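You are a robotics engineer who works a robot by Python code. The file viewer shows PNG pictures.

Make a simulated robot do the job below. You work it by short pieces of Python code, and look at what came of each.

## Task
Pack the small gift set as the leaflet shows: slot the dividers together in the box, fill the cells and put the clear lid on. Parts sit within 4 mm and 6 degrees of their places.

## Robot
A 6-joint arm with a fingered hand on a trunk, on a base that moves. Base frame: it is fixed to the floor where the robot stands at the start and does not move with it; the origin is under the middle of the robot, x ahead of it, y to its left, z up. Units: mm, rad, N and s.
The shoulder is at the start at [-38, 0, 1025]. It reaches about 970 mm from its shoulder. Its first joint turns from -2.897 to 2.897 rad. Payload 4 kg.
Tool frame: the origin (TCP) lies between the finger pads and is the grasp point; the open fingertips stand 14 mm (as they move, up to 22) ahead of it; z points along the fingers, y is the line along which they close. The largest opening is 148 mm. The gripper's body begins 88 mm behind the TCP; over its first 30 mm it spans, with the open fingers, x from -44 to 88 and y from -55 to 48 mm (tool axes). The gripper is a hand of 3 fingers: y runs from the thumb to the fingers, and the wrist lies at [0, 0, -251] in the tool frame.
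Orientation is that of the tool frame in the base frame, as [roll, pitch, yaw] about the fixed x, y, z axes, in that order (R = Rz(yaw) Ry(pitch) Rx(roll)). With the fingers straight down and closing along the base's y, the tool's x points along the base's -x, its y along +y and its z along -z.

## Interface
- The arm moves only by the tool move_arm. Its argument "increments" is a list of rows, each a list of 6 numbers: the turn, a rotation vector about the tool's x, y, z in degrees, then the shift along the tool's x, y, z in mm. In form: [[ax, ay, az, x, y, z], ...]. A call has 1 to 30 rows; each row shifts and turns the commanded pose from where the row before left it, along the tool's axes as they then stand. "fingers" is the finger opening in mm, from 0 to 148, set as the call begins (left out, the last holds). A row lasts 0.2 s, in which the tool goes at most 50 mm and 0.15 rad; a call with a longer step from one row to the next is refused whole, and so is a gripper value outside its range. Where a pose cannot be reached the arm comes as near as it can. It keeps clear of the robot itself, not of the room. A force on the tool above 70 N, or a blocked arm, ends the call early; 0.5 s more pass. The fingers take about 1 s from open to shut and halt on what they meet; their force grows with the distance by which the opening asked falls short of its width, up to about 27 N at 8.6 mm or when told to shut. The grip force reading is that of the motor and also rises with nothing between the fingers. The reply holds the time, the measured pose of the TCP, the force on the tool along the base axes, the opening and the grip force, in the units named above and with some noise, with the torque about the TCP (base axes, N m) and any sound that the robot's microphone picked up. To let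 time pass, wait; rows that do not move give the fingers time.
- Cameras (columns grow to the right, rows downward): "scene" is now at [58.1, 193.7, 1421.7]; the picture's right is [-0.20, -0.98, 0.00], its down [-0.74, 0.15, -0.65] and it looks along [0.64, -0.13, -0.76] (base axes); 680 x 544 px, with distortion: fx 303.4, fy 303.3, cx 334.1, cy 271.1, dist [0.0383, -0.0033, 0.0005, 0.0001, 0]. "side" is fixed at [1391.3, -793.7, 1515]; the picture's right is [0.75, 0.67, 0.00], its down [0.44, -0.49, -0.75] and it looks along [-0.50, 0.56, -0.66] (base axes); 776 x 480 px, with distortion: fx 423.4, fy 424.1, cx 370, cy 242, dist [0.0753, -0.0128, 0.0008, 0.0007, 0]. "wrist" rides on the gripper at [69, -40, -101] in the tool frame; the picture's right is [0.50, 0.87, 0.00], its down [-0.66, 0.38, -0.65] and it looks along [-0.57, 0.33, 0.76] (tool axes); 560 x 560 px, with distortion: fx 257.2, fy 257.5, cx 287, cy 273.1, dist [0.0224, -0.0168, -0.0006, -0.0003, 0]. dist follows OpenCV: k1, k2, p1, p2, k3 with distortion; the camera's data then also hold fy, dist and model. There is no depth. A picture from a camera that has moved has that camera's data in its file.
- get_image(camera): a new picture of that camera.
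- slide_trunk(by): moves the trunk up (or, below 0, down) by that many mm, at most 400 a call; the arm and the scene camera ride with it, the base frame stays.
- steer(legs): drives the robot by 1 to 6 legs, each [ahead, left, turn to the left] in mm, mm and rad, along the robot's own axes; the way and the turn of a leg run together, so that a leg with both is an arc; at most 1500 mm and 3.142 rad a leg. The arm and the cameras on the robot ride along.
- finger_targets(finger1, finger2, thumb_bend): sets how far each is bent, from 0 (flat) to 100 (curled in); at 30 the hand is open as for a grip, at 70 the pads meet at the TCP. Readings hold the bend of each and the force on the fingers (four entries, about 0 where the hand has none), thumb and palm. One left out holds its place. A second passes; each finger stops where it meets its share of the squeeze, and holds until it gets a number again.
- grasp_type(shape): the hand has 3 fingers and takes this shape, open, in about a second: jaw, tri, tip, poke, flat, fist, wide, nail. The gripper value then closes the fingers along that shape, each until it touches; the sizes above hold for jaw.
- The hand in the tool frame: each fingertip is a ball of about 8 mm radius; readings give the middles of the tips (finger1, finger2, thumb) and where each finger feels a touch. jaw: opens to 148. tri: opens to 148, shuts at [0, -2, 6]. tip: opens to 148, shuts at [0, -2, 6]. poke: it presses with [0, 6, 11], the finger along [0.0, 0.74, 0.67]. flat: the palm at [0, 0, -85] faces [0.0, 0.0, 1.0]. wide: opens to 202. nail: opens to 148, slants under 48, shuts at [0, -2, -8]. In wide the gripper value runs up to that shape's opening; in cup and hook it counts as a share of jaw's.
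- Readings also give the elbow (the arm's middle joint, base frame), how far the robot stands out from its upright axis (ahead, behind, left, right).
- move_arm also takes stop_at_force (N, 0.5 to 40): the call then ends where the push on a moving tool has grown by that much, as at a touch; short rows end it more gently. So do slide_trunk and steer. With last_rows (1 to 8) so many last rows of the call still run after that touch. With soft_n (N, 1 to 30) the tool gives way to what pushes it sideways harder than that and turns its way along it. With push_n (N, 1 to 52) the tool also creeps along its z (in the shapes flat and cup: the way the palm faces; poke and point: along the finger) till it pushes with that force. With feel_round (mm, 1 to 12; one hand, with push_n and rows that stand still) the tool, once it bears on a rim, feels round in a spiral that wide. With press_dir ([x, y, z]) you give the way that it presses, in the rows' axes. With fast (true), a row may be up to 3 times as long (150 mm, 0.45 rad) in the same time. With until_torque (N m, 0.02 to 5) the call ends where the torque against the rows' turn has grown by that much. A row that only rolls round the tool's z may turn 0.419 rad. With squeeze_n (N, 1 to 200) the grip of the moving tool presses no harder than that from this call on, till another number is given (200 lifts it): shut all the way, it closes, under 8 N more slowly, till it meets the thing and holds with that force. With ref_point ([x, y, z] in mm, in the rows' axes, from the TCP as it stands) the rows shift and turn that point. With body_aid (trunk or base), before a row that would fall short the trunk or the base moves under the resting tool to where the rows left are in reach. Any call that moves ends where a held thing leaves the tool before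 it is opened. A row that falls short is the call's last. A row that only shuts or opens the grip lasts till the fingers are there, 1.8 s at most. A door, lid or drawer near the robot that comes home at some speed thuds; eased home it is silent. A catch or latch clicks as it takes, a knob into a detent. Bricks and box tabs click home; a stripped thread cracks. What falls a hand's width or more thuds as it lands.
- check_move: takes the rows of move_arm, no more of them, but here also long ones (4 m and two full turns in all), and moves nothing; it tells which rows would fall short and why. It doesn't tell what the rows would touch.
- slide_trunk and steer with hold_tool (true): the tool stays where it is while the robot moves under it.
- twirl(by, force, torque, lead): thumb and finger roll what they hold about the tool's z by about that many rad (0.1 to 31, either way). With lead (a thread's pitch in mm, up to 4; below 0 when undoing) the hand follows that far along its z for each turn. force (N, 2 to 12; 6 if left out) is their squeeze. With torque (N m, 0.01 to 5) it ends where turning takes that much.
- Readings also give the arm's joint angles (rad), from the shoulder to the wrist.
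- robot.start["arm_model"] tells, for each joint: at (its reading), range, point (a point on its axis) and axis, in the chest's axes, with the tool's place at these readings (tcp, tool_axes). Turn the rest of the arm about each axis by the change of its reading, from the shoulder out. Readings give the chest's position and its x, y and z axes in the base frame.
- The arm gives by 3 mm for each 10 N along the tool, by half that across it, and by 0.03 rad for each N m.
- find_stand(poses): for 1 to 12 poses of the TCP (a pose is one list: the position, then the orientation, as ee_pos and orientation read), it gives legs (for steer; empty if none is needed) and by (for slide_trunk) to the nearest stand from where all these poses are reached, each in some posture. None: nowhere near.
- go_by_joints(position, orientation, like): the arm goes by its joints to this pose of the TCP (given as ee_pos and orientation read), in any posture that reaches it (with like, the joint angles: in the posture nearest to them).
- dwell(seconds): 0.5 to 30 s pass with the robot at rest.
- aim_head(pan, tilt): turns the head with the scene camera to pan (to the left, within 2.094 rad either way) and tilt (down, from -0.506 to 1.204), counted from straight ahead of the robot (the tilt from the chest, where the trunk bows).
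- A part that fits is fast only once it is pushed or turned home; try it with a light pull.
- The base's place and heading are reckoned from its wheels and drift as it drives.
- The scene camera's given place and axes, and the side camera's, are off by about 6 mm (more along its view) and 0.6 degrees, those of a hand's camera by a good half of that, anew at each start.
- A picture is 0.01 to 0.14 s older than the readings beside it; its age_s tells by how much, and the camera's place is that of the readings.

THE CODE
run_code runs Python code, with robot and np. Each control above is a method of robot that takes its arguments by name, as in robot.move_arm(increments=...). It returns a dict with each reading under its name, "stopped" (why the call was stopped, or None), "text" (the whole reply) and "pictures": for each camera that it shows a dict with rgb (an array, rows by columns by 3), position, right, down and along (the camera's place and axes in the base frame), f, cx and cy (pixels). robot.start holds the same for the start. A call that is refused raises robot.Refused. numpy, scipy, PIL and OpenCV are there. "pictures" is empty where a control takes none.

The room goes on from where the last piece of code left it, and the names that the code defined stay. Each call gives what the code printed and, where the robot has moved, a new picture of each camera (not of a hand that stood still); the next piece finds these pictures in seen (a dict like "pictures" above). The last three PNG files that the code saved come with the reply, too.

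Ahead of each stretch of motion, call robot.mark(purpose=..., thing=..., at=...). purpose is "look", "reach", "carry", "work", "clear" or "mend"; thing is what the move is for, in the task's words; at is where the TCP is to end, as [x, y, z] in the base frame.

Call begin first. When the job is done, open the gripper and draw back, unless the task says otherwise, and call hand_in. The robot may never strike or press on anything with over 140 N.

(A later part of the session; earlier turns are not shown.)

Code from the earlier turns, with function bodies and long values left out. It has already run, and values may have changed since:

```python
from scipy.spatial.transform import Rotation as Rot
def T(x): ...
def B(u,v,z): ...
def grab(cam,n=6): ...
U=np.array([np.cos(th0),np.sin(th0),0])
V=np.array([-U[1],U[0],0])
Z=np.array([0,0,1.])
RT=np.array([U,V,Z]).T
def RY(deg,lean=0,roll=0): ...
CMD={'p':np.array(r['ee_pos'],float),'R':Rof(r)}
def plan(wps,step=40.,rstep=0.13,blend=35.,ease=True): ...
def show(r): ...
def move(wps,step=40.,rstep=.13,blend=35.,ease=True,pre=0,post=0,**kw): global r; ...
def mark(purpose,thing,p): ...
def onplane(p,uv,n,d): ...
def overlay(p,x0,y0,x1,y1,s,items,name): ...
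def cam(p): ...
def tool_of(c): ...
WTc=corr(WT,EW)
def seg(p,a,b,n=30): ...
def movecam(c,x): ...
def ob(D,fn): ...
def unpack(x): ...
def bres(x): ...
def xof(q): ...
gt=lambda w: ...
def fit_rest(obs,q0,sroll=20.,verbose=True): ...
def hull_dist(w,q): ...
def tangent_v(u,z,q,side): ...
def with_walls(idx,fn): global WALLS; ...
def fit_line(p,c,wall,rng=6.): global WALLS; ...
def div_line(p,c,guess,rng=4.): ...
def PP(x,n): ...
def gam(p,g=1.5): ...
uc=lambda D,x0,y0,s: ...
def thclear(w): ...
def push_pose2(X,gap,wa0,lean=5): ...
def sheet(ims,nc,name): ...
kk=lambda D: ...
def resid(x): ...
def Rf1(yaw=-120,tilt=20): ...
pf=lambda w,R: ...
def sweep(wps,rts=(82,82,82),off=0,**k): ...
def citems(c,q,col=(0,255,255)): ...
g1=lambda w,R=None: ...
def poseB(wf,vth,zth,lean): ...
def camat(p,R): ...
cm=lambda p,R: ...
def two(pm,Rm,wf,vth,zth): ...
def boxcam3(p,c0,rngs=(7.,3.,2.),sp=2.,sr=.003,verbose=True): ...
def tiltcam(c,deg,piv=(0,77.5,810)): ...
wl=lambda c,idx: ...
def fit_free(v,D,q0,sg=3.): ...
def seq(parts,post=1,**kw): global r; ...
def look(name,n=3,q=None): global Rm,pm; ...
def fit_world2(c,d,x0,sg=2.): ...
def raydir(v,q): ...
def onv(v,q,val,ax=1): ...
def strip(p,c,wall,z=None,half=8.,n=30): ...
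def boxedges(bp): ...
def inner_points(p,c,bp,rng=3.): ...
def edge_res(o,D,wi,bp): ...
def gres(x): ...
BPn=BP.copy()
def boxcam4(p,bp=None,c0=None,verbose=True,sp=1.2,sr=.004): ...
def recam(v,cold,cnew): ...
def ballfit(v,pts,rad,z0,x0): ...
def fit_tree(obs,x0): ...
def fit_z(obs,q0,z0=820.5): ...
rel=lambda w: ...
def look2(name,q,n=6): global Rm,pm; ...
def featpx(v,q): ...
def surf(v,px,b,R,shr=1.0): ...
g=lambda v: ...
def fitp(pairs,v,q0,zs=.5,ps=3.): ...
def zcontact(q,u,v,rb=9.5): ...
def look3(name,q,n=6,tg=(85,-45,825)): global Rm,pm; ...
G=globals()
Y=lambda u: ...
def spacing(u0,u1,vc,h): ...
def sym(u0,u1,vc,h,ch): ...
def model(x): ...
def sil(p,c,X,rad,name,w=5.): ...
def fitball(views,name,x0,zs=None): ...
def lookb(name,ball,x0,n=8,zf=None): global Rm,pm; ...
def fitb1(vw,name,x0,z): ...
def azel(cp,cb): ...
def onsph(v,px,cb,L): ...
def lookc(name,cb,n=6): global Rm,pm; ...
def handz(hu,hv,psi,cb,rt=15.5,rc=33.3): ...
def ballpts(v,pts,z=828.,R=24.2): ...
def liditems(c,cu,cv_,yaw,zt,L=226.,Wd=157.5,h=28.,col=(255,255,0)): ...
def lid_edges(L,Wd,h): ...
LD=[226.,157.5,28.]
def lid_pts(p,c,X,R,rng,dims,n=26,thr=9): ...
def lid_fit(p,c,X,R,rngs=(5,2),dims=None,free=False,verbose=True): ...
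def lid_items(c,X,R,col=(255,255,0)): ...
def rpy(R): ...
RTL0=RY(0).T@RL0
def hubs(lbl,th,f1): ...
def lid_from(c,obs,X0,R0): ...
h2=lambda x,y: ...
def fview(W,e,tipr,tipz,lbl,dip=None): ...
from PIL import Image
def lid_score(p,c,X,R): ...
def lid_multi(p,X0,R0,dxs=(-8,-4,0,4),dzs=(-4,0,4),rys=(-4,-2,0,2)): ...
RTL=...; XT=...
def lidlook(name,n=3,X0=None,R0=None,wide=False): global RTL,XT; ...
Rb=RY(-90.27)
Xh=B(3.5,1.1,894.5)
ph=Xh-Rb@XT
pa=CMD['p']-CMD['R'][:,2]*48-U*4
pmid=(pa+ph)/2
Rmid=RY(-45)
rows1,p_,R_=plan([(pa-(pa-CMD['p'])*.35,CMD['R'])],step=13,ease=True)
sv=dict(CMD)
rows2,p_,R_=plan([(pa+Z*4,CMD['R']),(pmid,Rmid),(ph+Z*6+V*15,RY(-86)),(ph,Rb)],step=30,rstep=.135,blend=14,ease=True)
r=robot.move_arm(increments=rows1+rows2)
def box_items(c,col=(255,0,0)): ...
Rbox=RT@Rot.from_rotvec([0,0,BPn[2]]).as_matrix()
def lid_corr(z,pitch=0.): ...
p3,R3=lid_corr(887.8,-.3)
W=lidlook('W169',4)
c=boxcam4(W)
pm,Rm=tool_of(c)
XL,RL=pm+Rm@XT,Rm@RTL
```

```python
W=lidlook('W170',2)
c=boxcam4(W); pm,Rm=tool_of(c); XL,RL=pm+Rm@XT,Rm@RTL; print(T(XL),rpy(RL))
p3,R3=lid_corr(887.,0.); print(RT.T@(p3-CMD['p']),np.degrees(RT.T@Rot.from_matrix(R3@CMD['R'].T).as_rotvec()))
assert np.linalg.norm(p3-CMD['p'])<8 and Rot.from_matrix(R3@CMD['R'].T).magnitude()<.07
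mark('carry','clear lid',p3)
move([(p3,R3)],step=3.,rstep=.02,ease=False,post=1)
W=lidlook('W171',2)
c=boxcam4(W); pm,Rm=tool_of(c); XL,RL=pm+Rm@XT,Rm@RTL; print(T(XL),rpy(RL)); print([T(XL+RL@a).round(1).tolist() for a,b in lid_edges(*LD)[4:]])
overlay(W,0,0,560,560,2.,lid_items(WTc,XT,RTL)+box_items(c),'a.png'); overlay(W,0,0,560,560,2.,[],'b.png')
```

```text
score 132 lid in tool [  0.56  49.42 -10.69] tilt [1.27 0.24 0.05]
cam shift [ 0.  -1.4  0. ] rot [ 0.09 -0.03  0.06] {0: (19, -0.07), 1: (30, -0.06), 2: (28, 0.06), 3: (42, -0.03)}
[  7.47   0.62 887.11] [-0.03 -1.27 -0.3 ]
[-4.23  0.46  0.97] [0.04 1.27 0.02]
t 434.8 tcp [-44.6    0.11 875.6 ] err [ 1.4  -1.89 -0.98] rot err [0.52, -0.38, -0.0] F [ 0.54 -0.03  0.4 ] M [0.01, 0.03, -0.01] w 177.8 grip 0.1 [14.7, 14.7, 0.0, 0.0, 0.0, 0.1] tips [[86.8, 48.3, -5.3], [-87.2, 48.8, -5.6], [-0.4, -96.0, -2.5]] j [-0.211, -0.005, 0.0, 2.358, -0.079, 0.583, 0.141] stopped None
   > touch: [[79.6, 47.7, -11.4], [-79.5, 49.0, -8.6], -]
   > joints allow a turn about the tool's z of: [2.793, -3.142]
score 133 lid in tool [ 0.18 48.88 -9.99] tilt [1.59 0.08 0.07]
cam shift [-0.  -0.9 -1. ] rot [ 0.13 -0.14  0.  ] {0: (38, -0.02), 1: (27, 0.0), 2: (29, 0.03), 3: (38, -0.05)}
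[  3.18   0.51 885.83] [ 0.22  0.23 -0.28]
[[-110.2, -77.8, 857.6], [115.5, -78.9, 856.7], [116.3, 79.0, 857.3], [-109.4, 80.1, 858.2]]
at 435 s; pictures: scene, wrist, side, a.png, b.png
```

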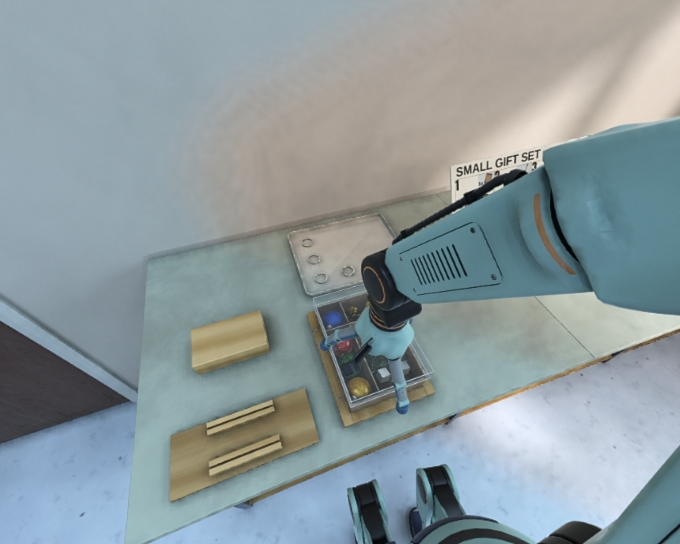

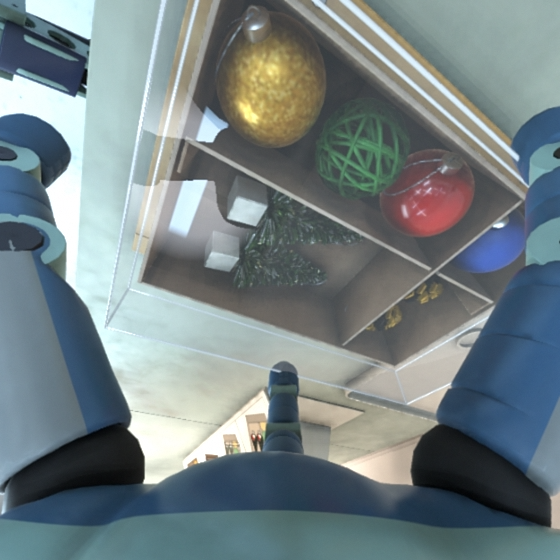

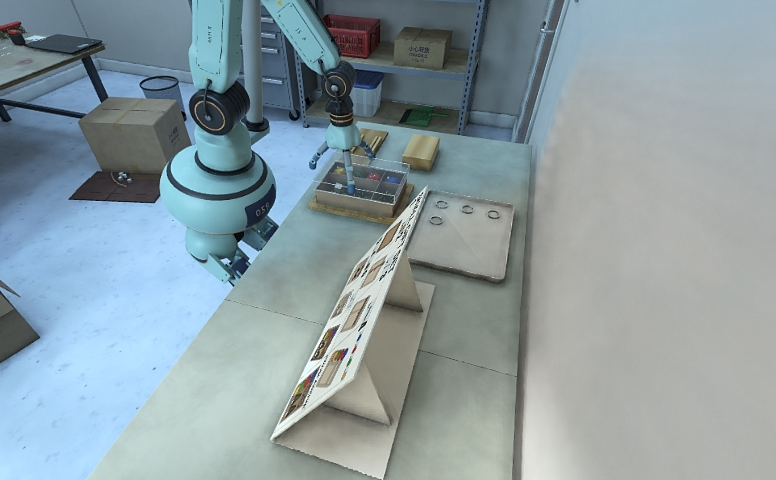

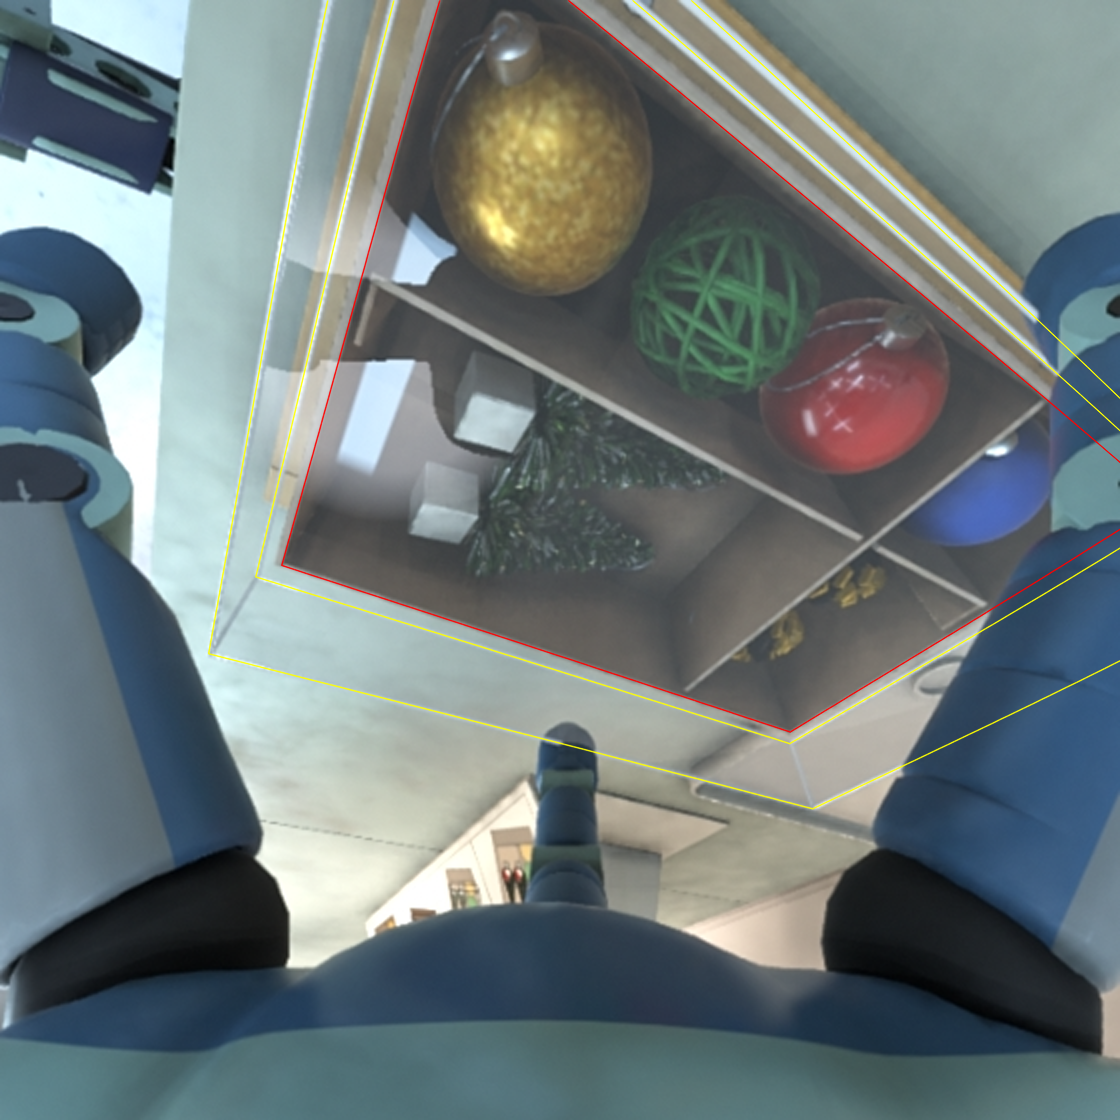

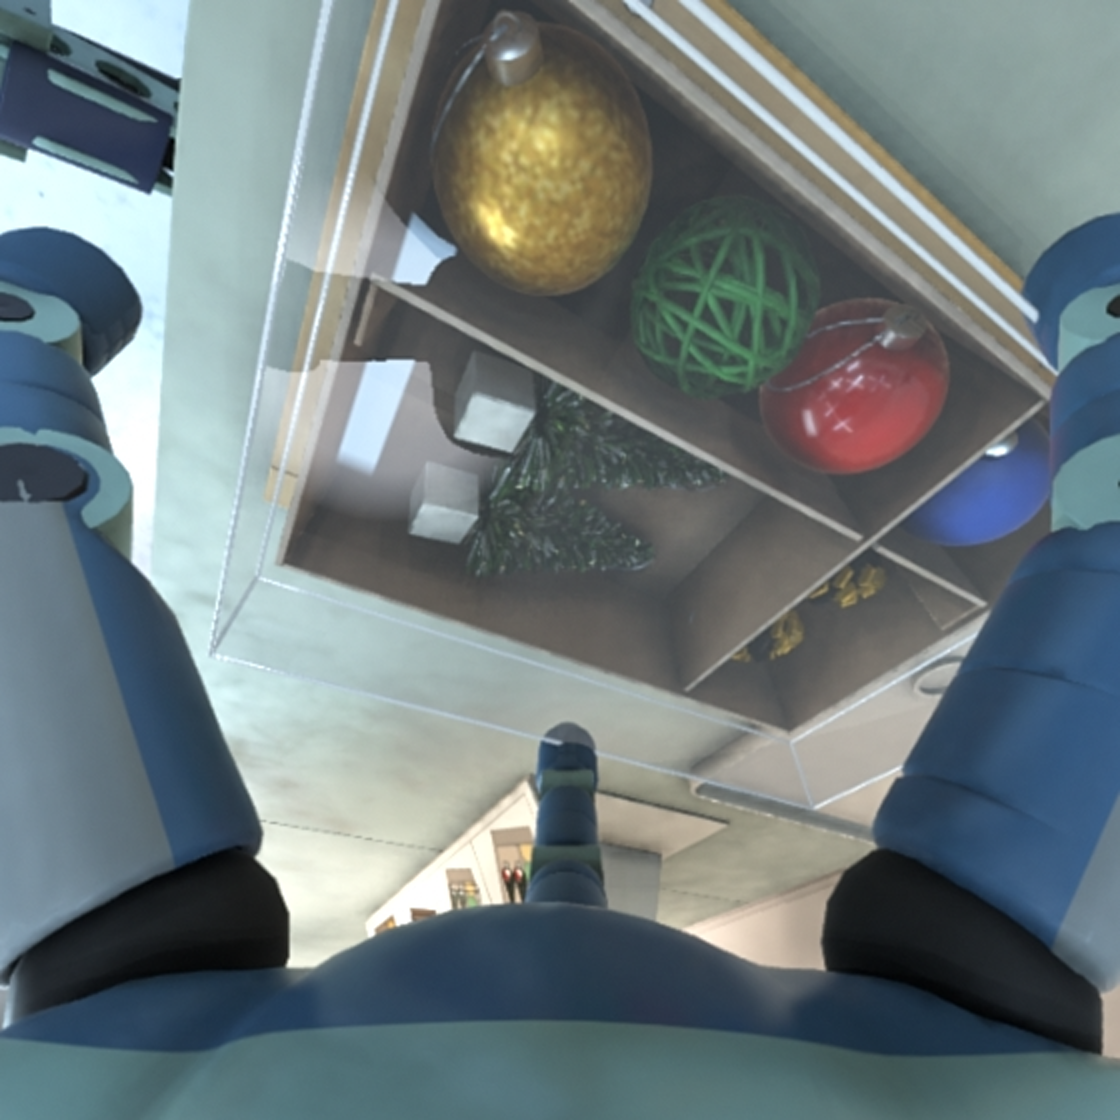

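```python
p4=CMD['p']+U*.7+V*.5-Z*2; p5=p4-Z*26.5
mark('carry','clear lid',p5)
move([(p4,CMD['R']),(p5,CMD['R'])],step=4,blend=1,ease=True,stop_at_force=3)
W=lidlook('W172',2)
c=boxcam4(W); pm,Rm=tool_of(c); XL,RL=pm+Rm@XT,Rm@RTL; print(T(XL),rpy(RL)); print([T(XL+RL@a).round(1).tolist() for a,b in lid_edges(*LD)[4:]])
overlay(W,0,0,560,560,2.,lid_items(WTc,XT,RTL)+box_items(c),'a.png'); overlay(W,0,0,560,560,2.,[],'b.png')
```

```text
t 437.1 tcp [-44.64   1.45 848.2 ] err [ 0.65 -1.05  0.12] rot err [0.41, -0.38, -0.0] F [ 0.23 -0.22  1.5 ] M [-0.06, -0.03, -0.02] w 176.7 grip 0.1 [24.7, 24.5, 0.1, 0.0, 0.1, 0.1] tips [[86.4, 48.0, -3.7], [-85.5, 48.0, -5.6], [-0.4, -96.0, -2.5]] j [-0.213, 0.066, 0.0, 2.377, -0.096, 0.492, 0.162] stopped None
   > touch: [[80.0, 47.1, -9.1], [-79.8, 48.5, -7.9], -]
   > joints allow a turn about the tool's z of: [2.793, -3.142]
score 64 lid in tool [-0.11 48.54 -9.03] tilt [1.22 0.26 0.15]
cam shift [-0.4 -0.3 -0.8] rot [ 0.06  0.16 -0.01] {0: (42, 0.0), 1: (9, -0.05), 3: (38, -0.13)}
[  3.59   1.34 857.29] [ 0.23 -0.02 -0.33]
[[-109.7, -76.8, 828.5], [116.0, -78.2, 828.6], [116.9, 79.7, 829.2], [-108.8, 81.1, 829.2]]
at 437 s; pictures: scene, wrist, side, a.png, b.png
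```

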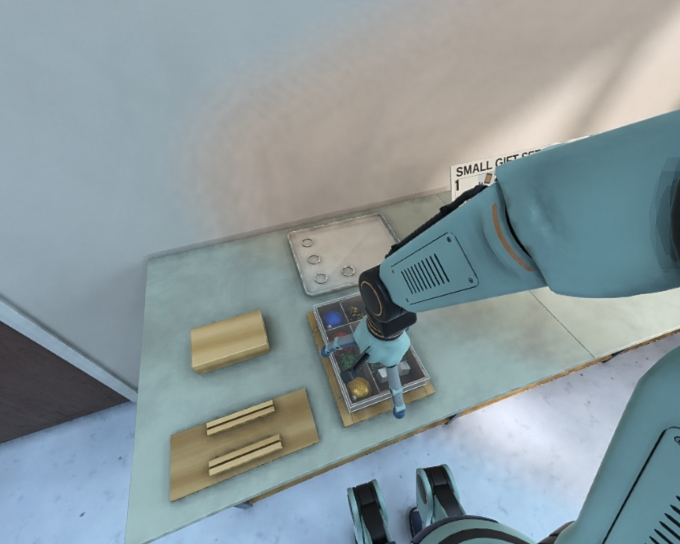

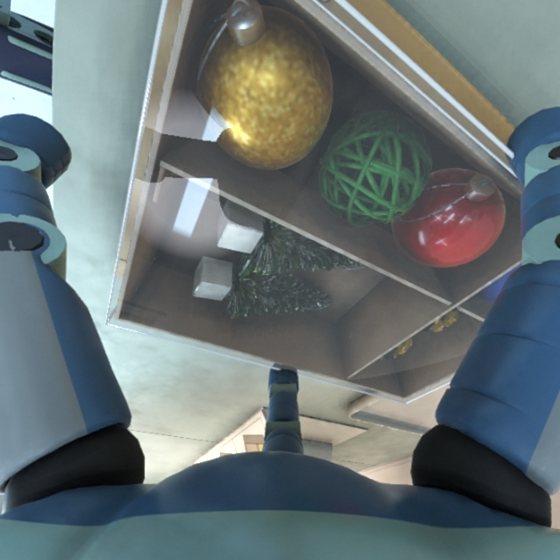

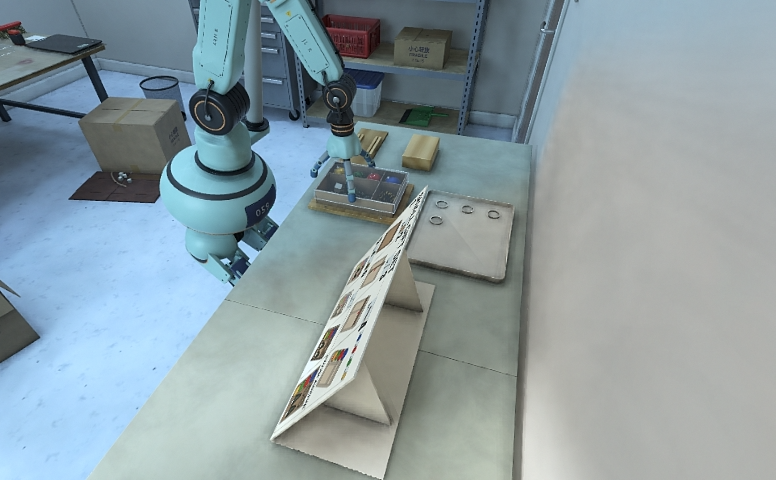

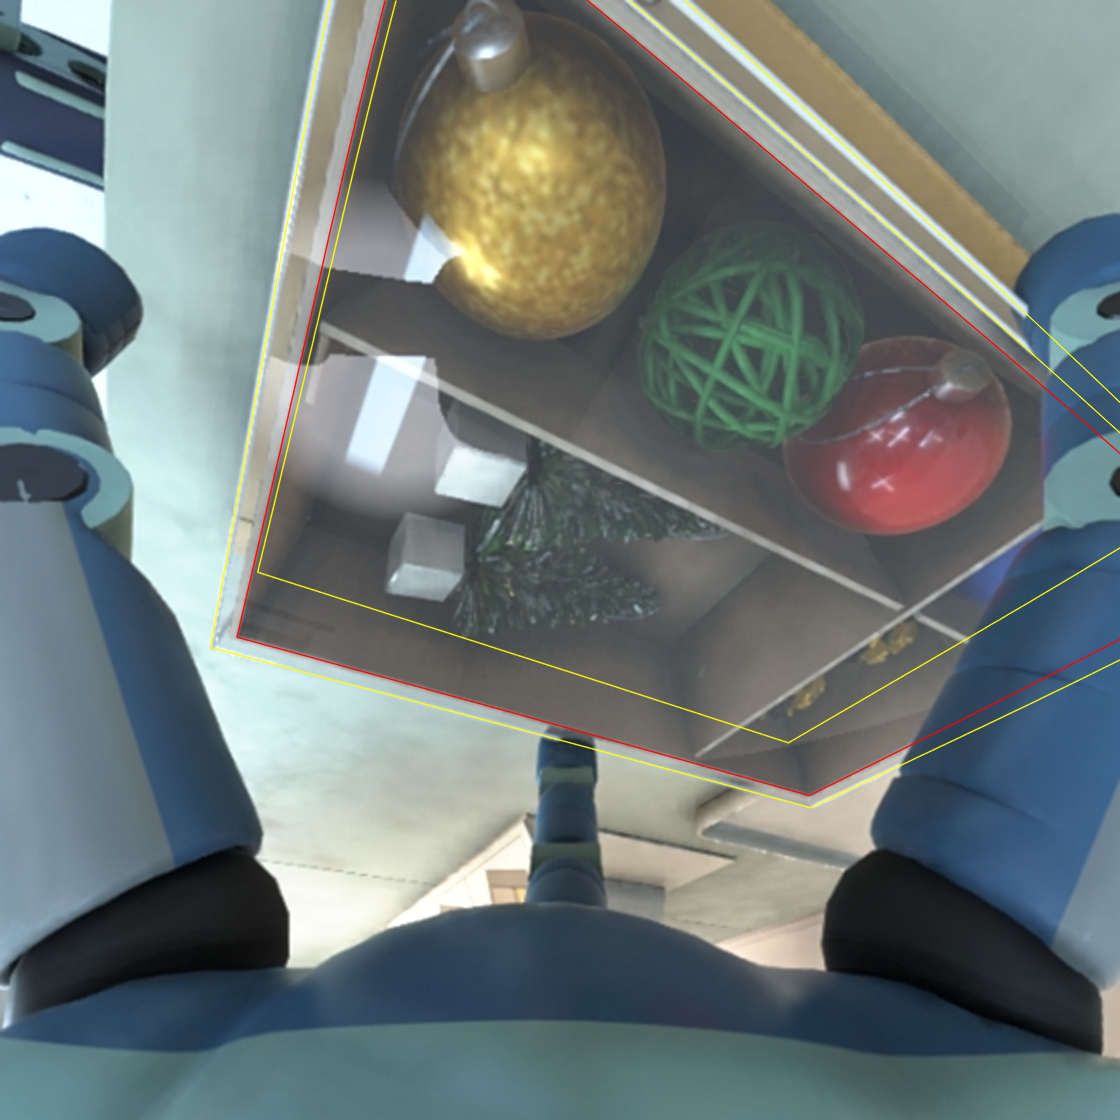

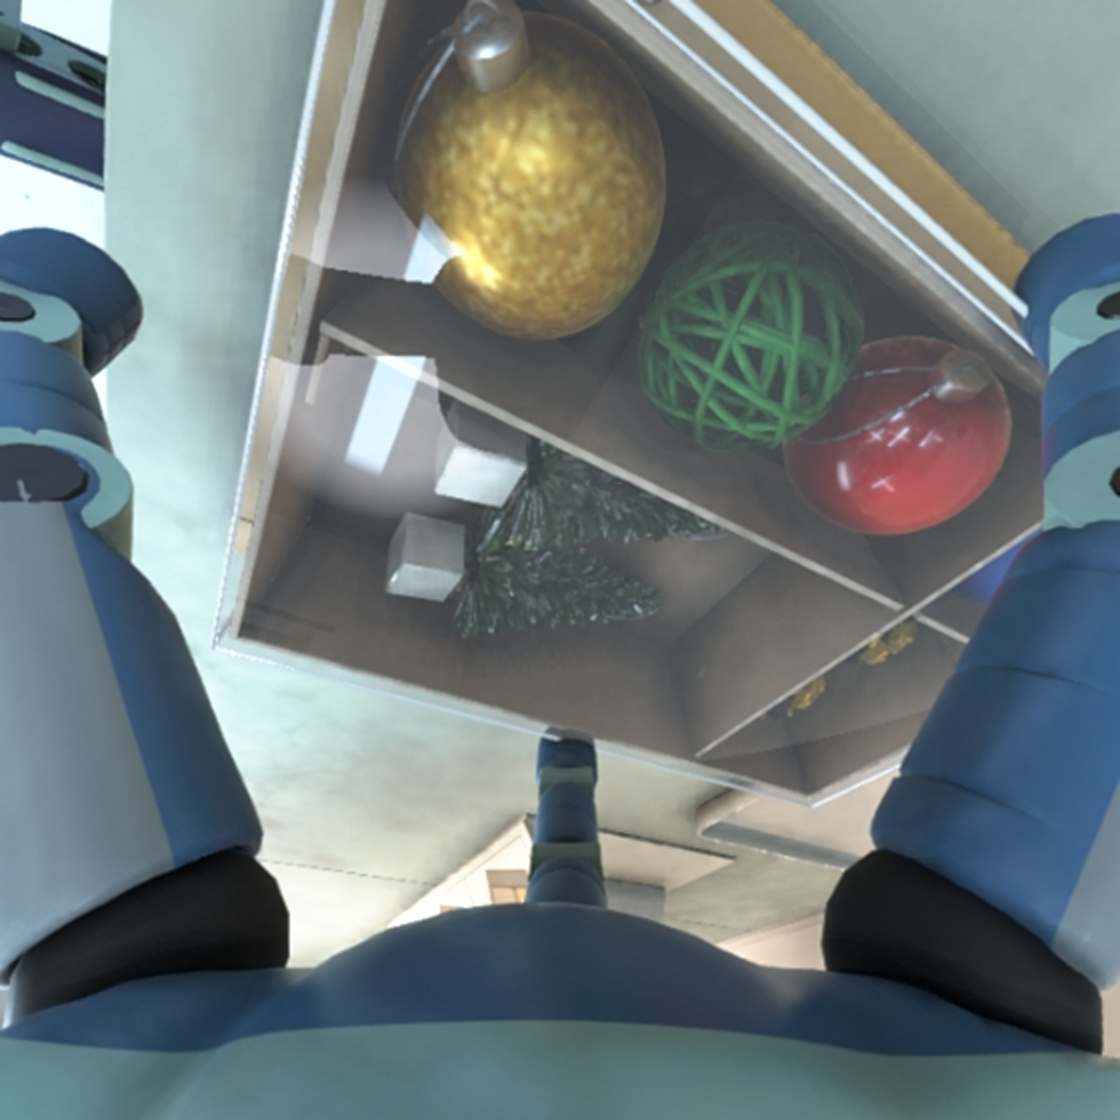

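```python
p6=CMD['p']-Z*3
mark('work','clear lid',p6)
move([(p6,CMD['R'])],step=1.,ease=False,post=2,stop_at_force=10)
W=lidlook('W173',2)
c=boxcam4(W); pm,Rm=tool_of(c); XL,RL=pm+Rm@XT,Rm@RTL; print(T(pm),T(XL),rpy(RL))
overlay(W,0,0,560,560,2.,[],'b.png')
```

```text
t 438.6 tcp [-44.03   0.62 846.3 ] err [ 1.26 -1.88  1.22] rot err [0.18, -0.83, 0.06] F [-0.52 -0.64  5.  ] M [-0.07, -0.25, 0.0] w 177.2 grip 0.0 [29.2, 29.1, 0.0, 0.0, 0.0, 0.0] tips [[86.4, 48.0, -3.7], [-85.5, 48.0, -5.6], [-0.4, -96.0, -2.5]] j [-0.215, 0.068, 0.0, 2.384, -0.108, 0.476, 0.173] stopped None
   > mean force: [-0.87, 0.01, 4.89]
   > touch: [[80.5, 47.3, -10.1], [-80.5, 47.6, -9.4], -]
   > joints allow a turn about the tool's z of: [2.793, -3.142]
score 59 lid in tool [ -0.25  48.73 -10.  ] tilt [1.82 0.7  0.32]
cam shift [-0.9  0.1 -0.3] rot [ 0.05 -0.02  0.08] {0: (38, -0.02), 1: (9, -0.36), 2: (10, 0.05), 3: (40, -0.07)}
[-44.38   1.29 845.99] [  4.01   0.91 857.55] [ 0.53 -0.01 -0.51]
at 439 s; pictures: scene, wrist, side, b.png
```

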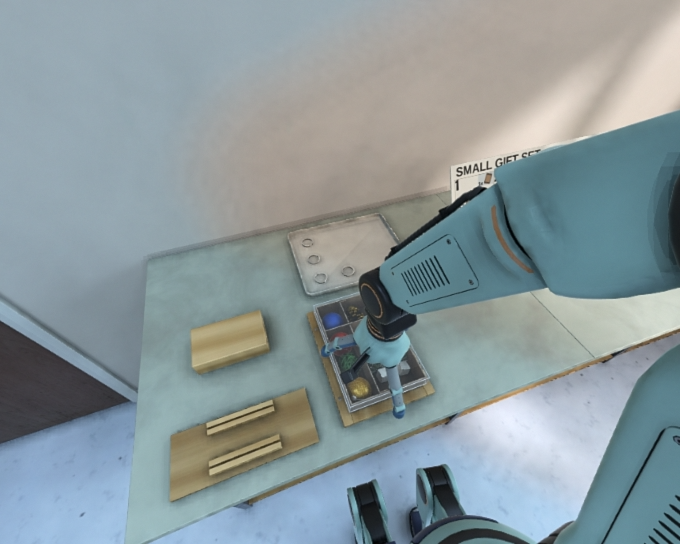

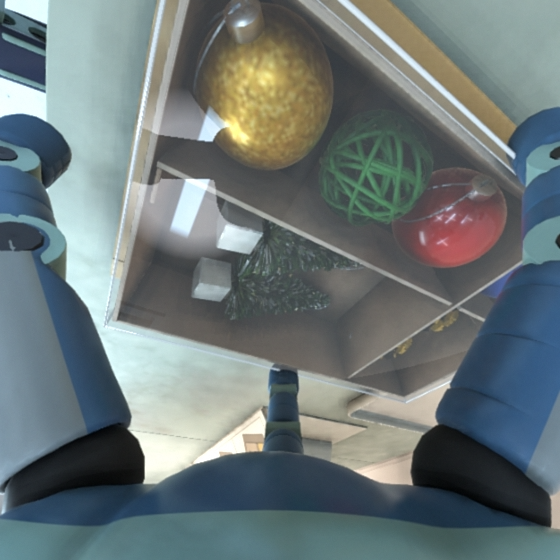

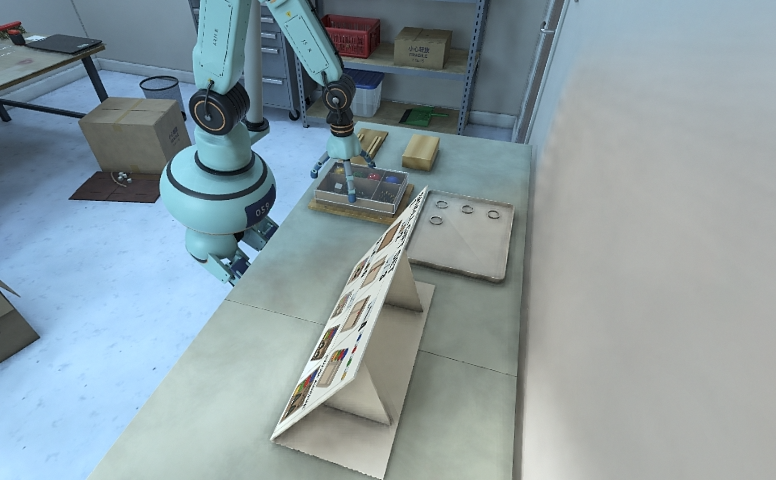

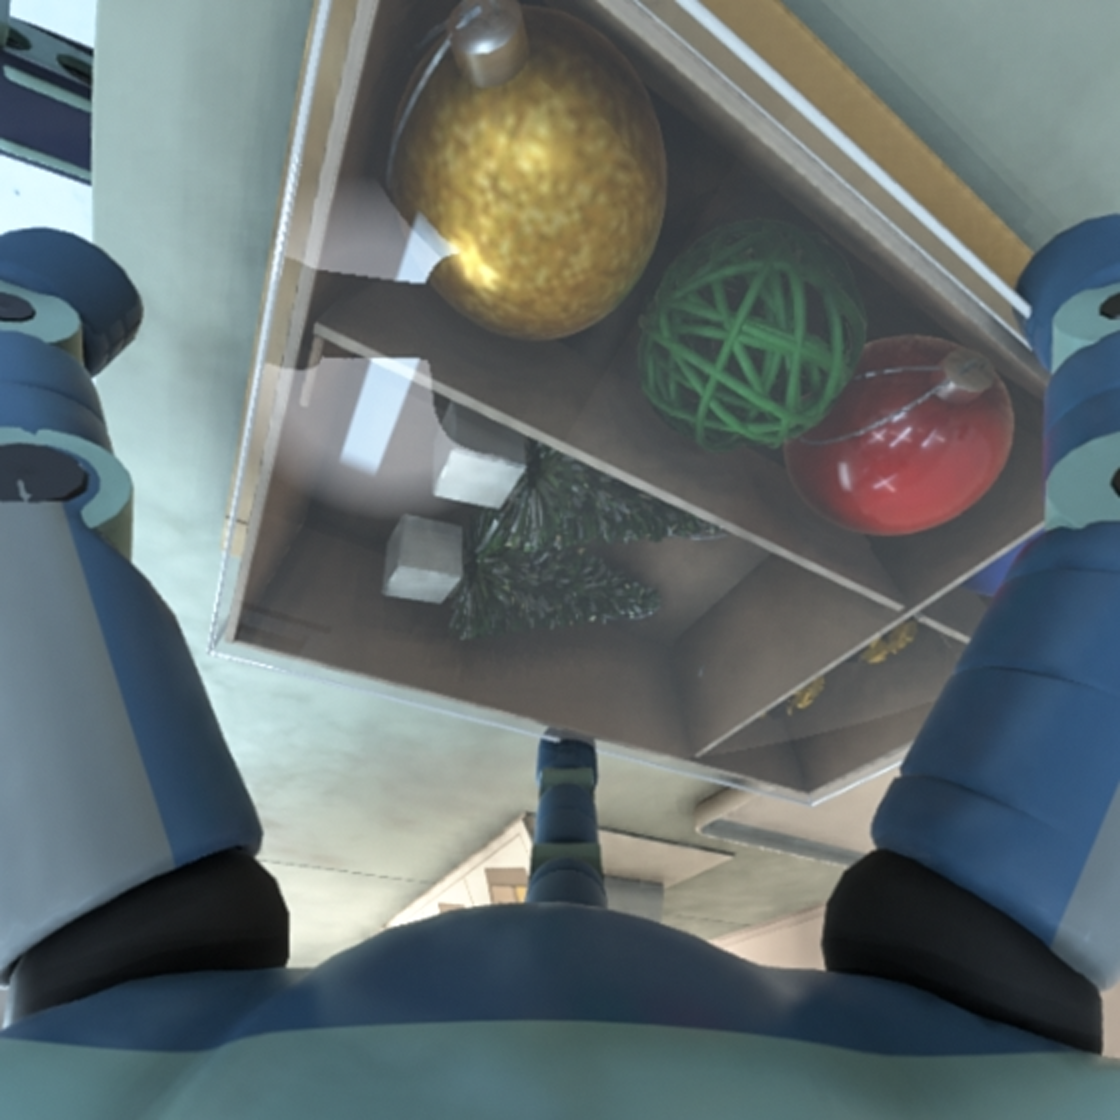

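```python
pup=CMD['p']+Z*85+U*20
mark('clear','clear lid',pup)
move([],pre=1,fingers=202)
if max(r['finger forces'][:2])<.6 and r['width']>197:
    move([(CMD['p']+Z*35,CMD['R']),(pup,RY(-90.27))],step=18,rstep=.04,blend=15,post=1)
W=grab('wrist',5); G['W174']=W
overlay(W,0,0,560,560,2.,[],'b.png')
```

```text
t 440.5 tcp [-46.15   1.04 847.6 ] err [-0.85 -1.45  2.52] rot err [0.06, -1.18, -0.05] F [-5.21  0.63  1.  ] M [-0.01, -0.17, -0.02] w 199.7 grip 0.1 [11.4, 10.9, 0.0, 0.0, 0.0, 0.0] tips [[86.2, 56.1, -5.9], [-85.8, 57.2, -6.6], [0.4, -107.6, -13.4]] j [-0.216, 0.058, 0.0, 2.393, -0.117, 0.469, 0.185] stopped None
   > mean force: [-2.73, -1.26, 1.83]
   > touch: [[79.5, 54.8, -8.0], [-79.5, 56.0, -6.8], -]
   > joints allow a turn about the tool's z of: [2.793, -3.142]
at 441 s; pictures: scene, wrist, side, b.png
```

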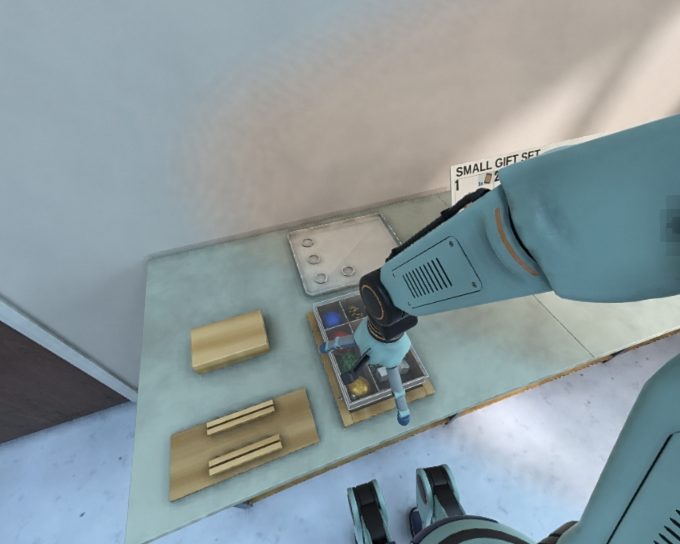

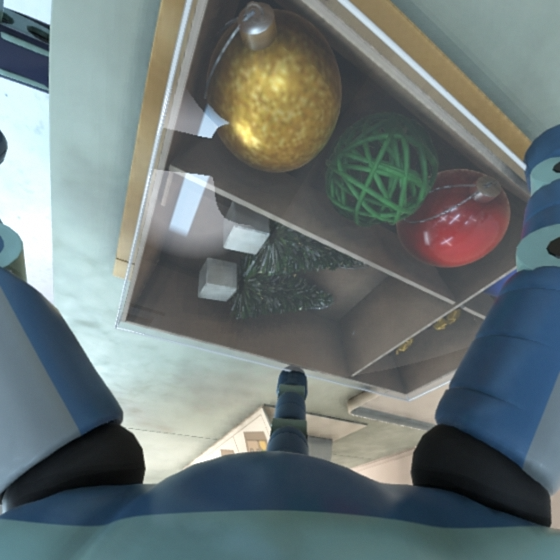

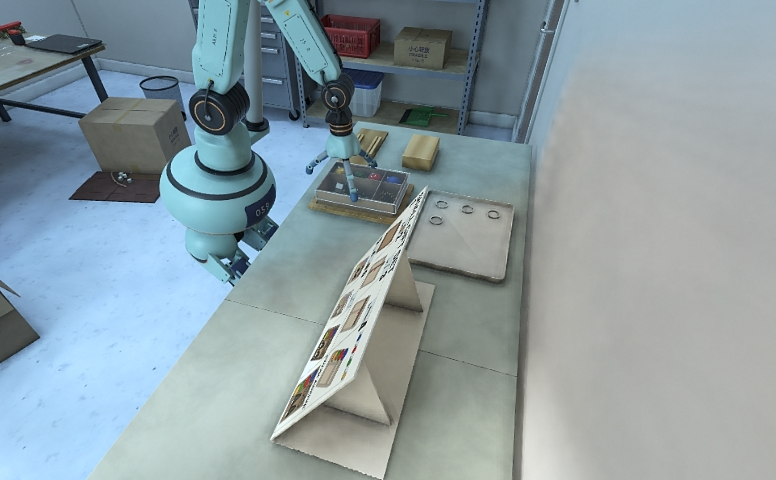

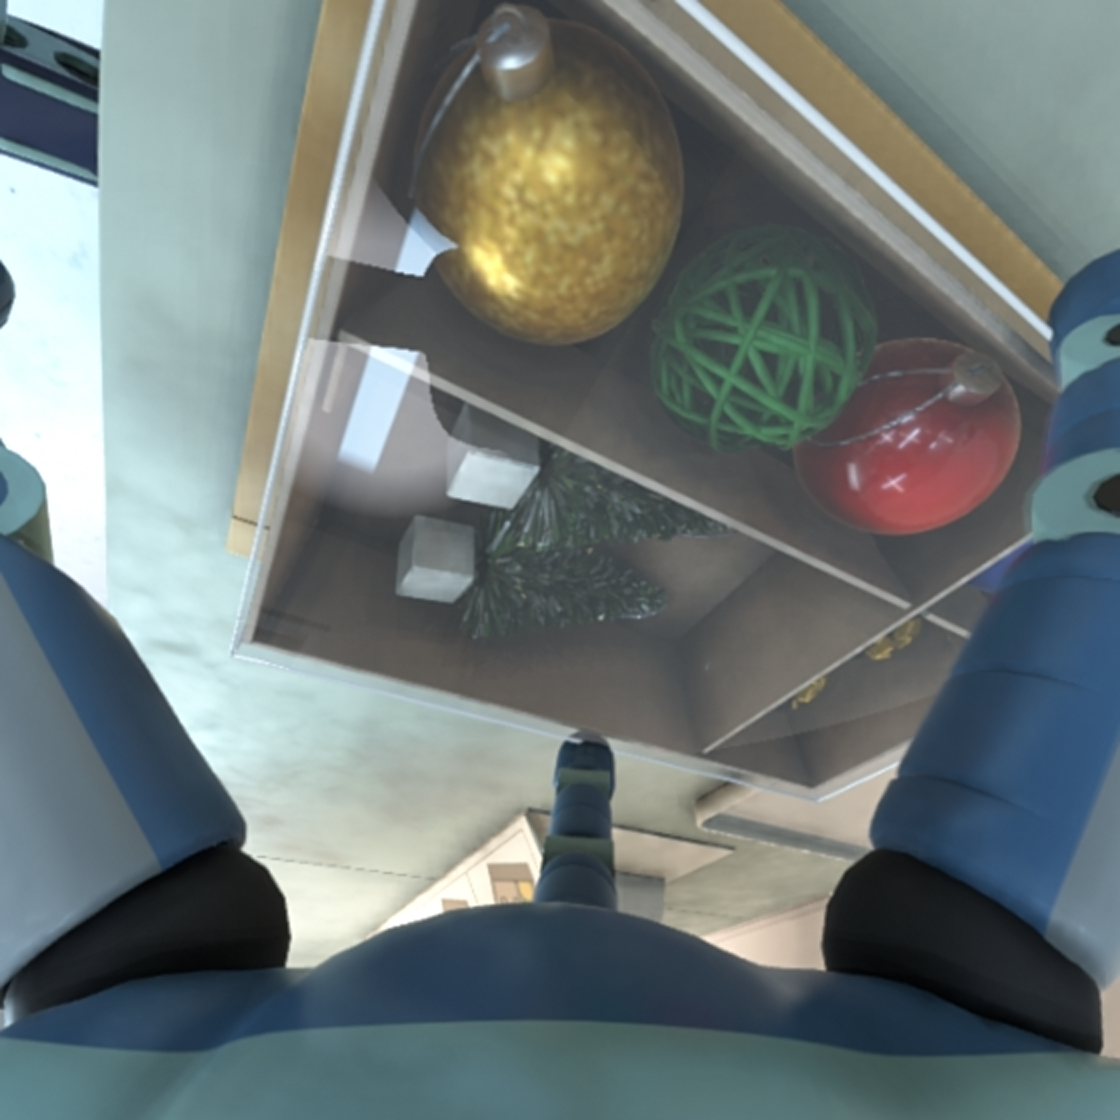

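```python
W=grab('wrist',4); G['W175']=W
c0=cam(W); pm0,Rm0=tool_of(c0); print('tool reading',T(pm0))
c=c0
for it in range(3):
    c=boxcam4(W,c0=movecam(c0,np.r_[-U*3,0,0,0]) if it==0 else c,sp=6,sr=.05)
pm,Rm=tool_of(c); D=Rm0@Rm.T
bx=pm0+D@(B(BPn[0],BPn[1],BPn[5])-pm); print('box rim centre',T(bx),'rot',np.degrees(RT.T@Rot.from_matrix(D).as_rotvec()))
overlay(W,0,0,560,560,2.,box_items(c)+box_items(c0,(0,255,255)),'a.png')
Dn=grab('side',6); Image.fromarray(Dn['rgb'][140:240,290:430]).resize((1120,800),Image.BICUBIC).save('b.png')
Sn=grab('scene',6); Image.fromarray(Sn['rgb'][280:440,290:450]).resize((960,960),Image.BICUBIC).save('c.png')
```

```text
tool reading [-45.12   0.67 847.45]
cam shift [-3.  -5.2 -3.1] rot [ 0.27 -0.82  1.24] {0: (37, -0.12), 1: (8, -0.41), 2: (14, 0.4), 3: (38, 0.14)}
cam shift [-0.1 -0.2  0.2] rot [ 0.11 -0.03  0.06] {0: (35, -0.15), 1: (9, -0.26), 2: (15, 0.36), 3: (41, 0.13)}
cam shift [ 0.2 -0.1  0.4] rot [ 0.11  0.05 -0.02] {0: (35, -0.11), 1: (9, -0.18), 2: (10, 0.53), 3: (42, 0.08)}
box rim centre [  6.8    3.81 856.65] rot [-0.49  0.8  -1.28]
at 441 s; pictures: a.png, b.png, c.png
```

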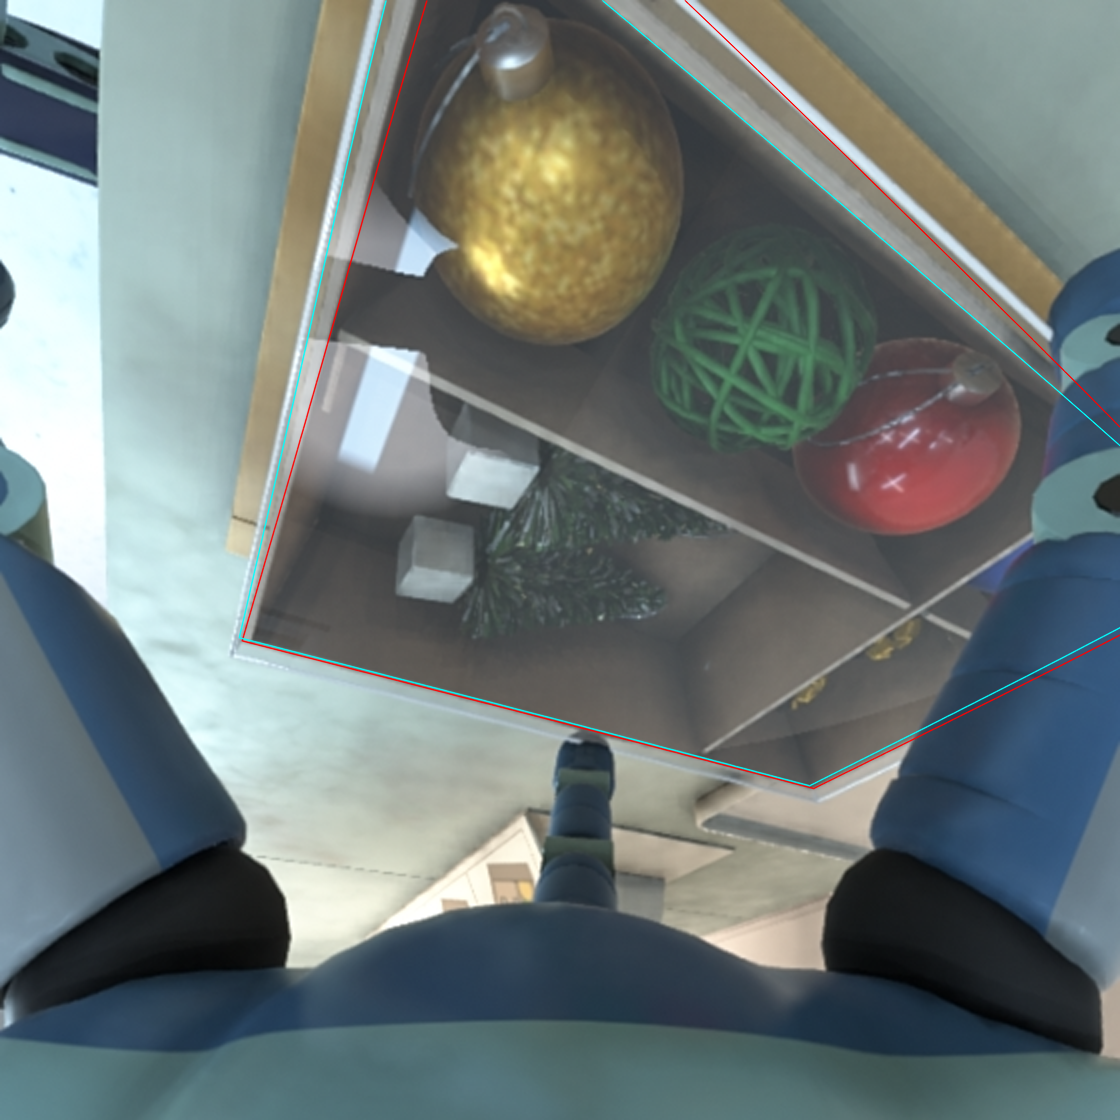

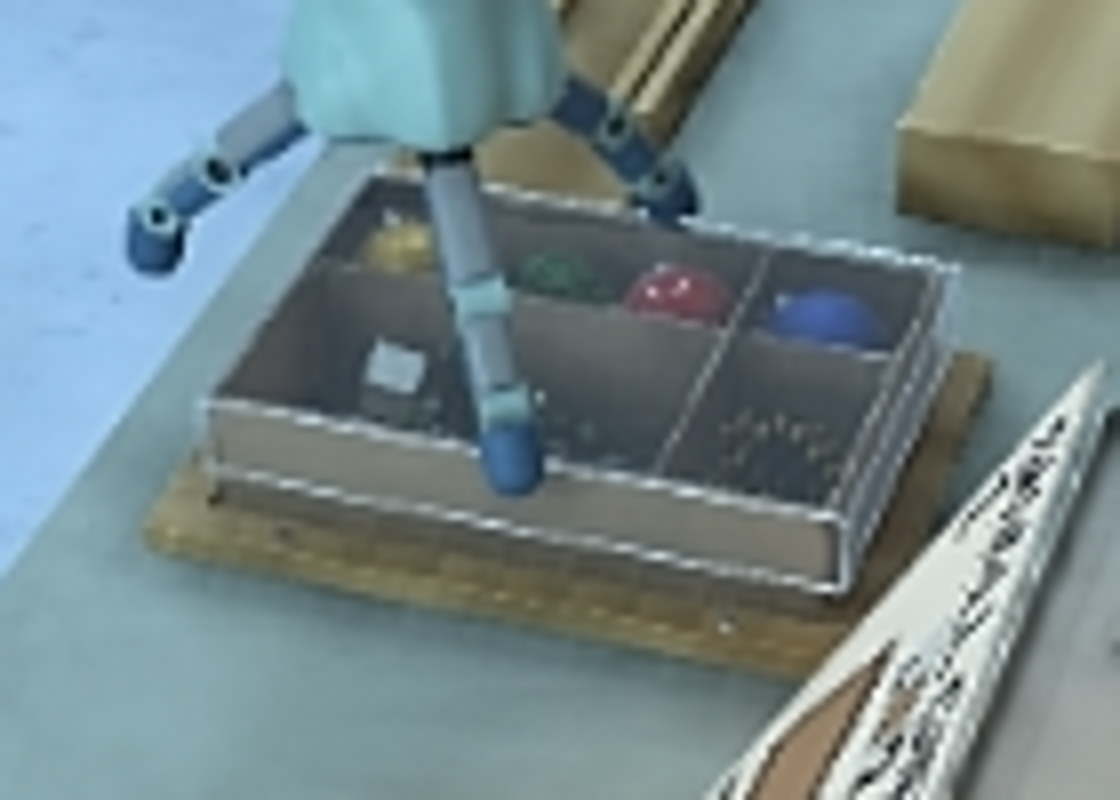

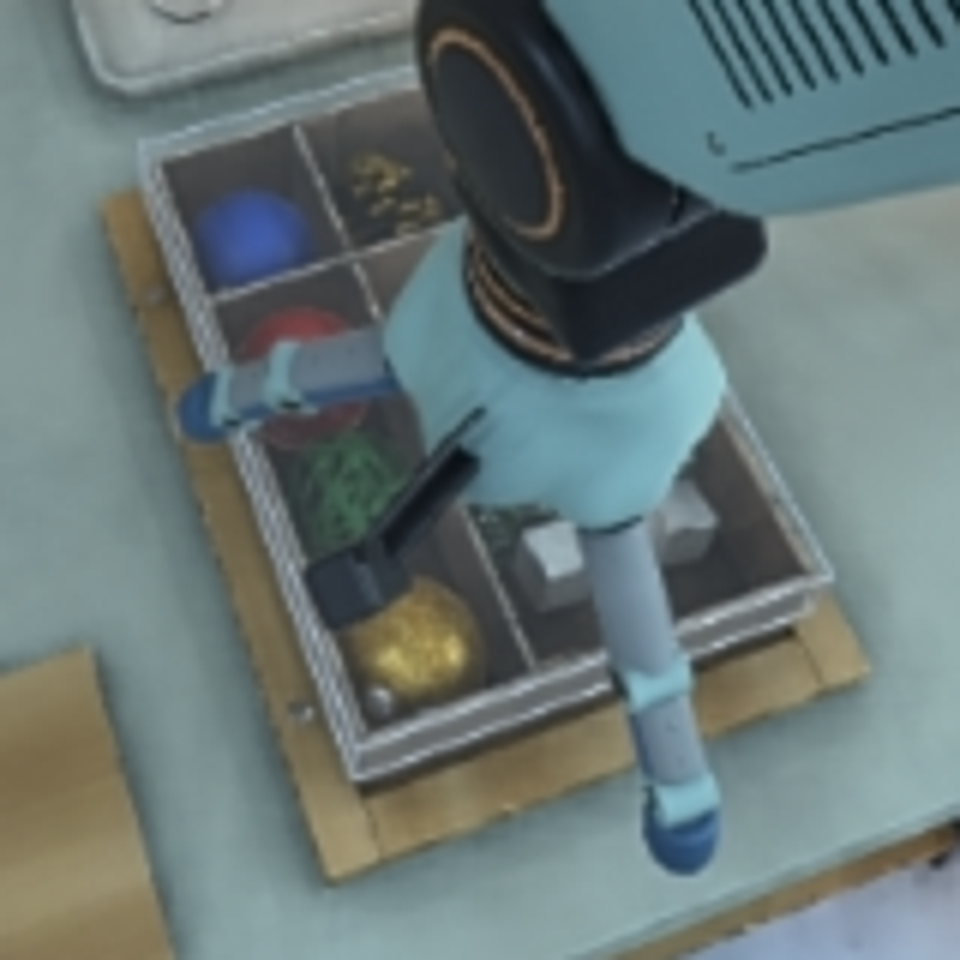

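```python
W=lidlook('W176',3,np.array([-.2,55,-8.5]),Rot.from_rotvec(np.radians([2.5,.3,0])).as_matrix()@RTL0)
c0=cam(W); pm0,Rm0=tool_of(c0); XL,RL=pm0+Rm0@XT,Rm0@RTL; print(T(XL),rpy(RL))
for nm in ('W173','W176'):
    c_=cam(G[nm])
    print(nm,T(tool_of(c_)[0]))
pts={'W173':[(233,639),(809,793),(314,326),(903,607),(696,755)],'W176':[(253,641),(814,787),(339,332),(910,605),(704,751)]}
for nm,P in pts.items():
    c_=cam(G[nm]); print(nm,[T(onplane(c_,(np.array(q)+.5)/2-.5,Z,854.9)).round(1).tolist() for q in P])
overlay(W,0,0,560,560,2.,lid_items(WTc,XT,RTL),'a.png')
```

```text
score 58 lid in tool [ 0.38 53.16 -6.85] tilt [ 2.09 -0.7   0.03]
[  7.72   0.83 856.45] [-1.05 -0.24 -0.35]
W173 [-43.62   1.05 846.29]
W176 [-45.12   0.67 847.45]
W173 [[-104.1, -72.1, 854.9], [112.3, -73.9, 854.9], [-102.0, 21.3, 854.9], [45.2, 21.7, 854.9], [49.0, -68.7, 854.9]]
W176 [[-101.3, -72.3, 854.9], [114.2, -73.5, 854.9], [-100.0, 21.7, 854.9], [47.4, 21.7, 854.9], [51.3, -68.7, 854.9]]
at 441 s; pictures: a.png
```

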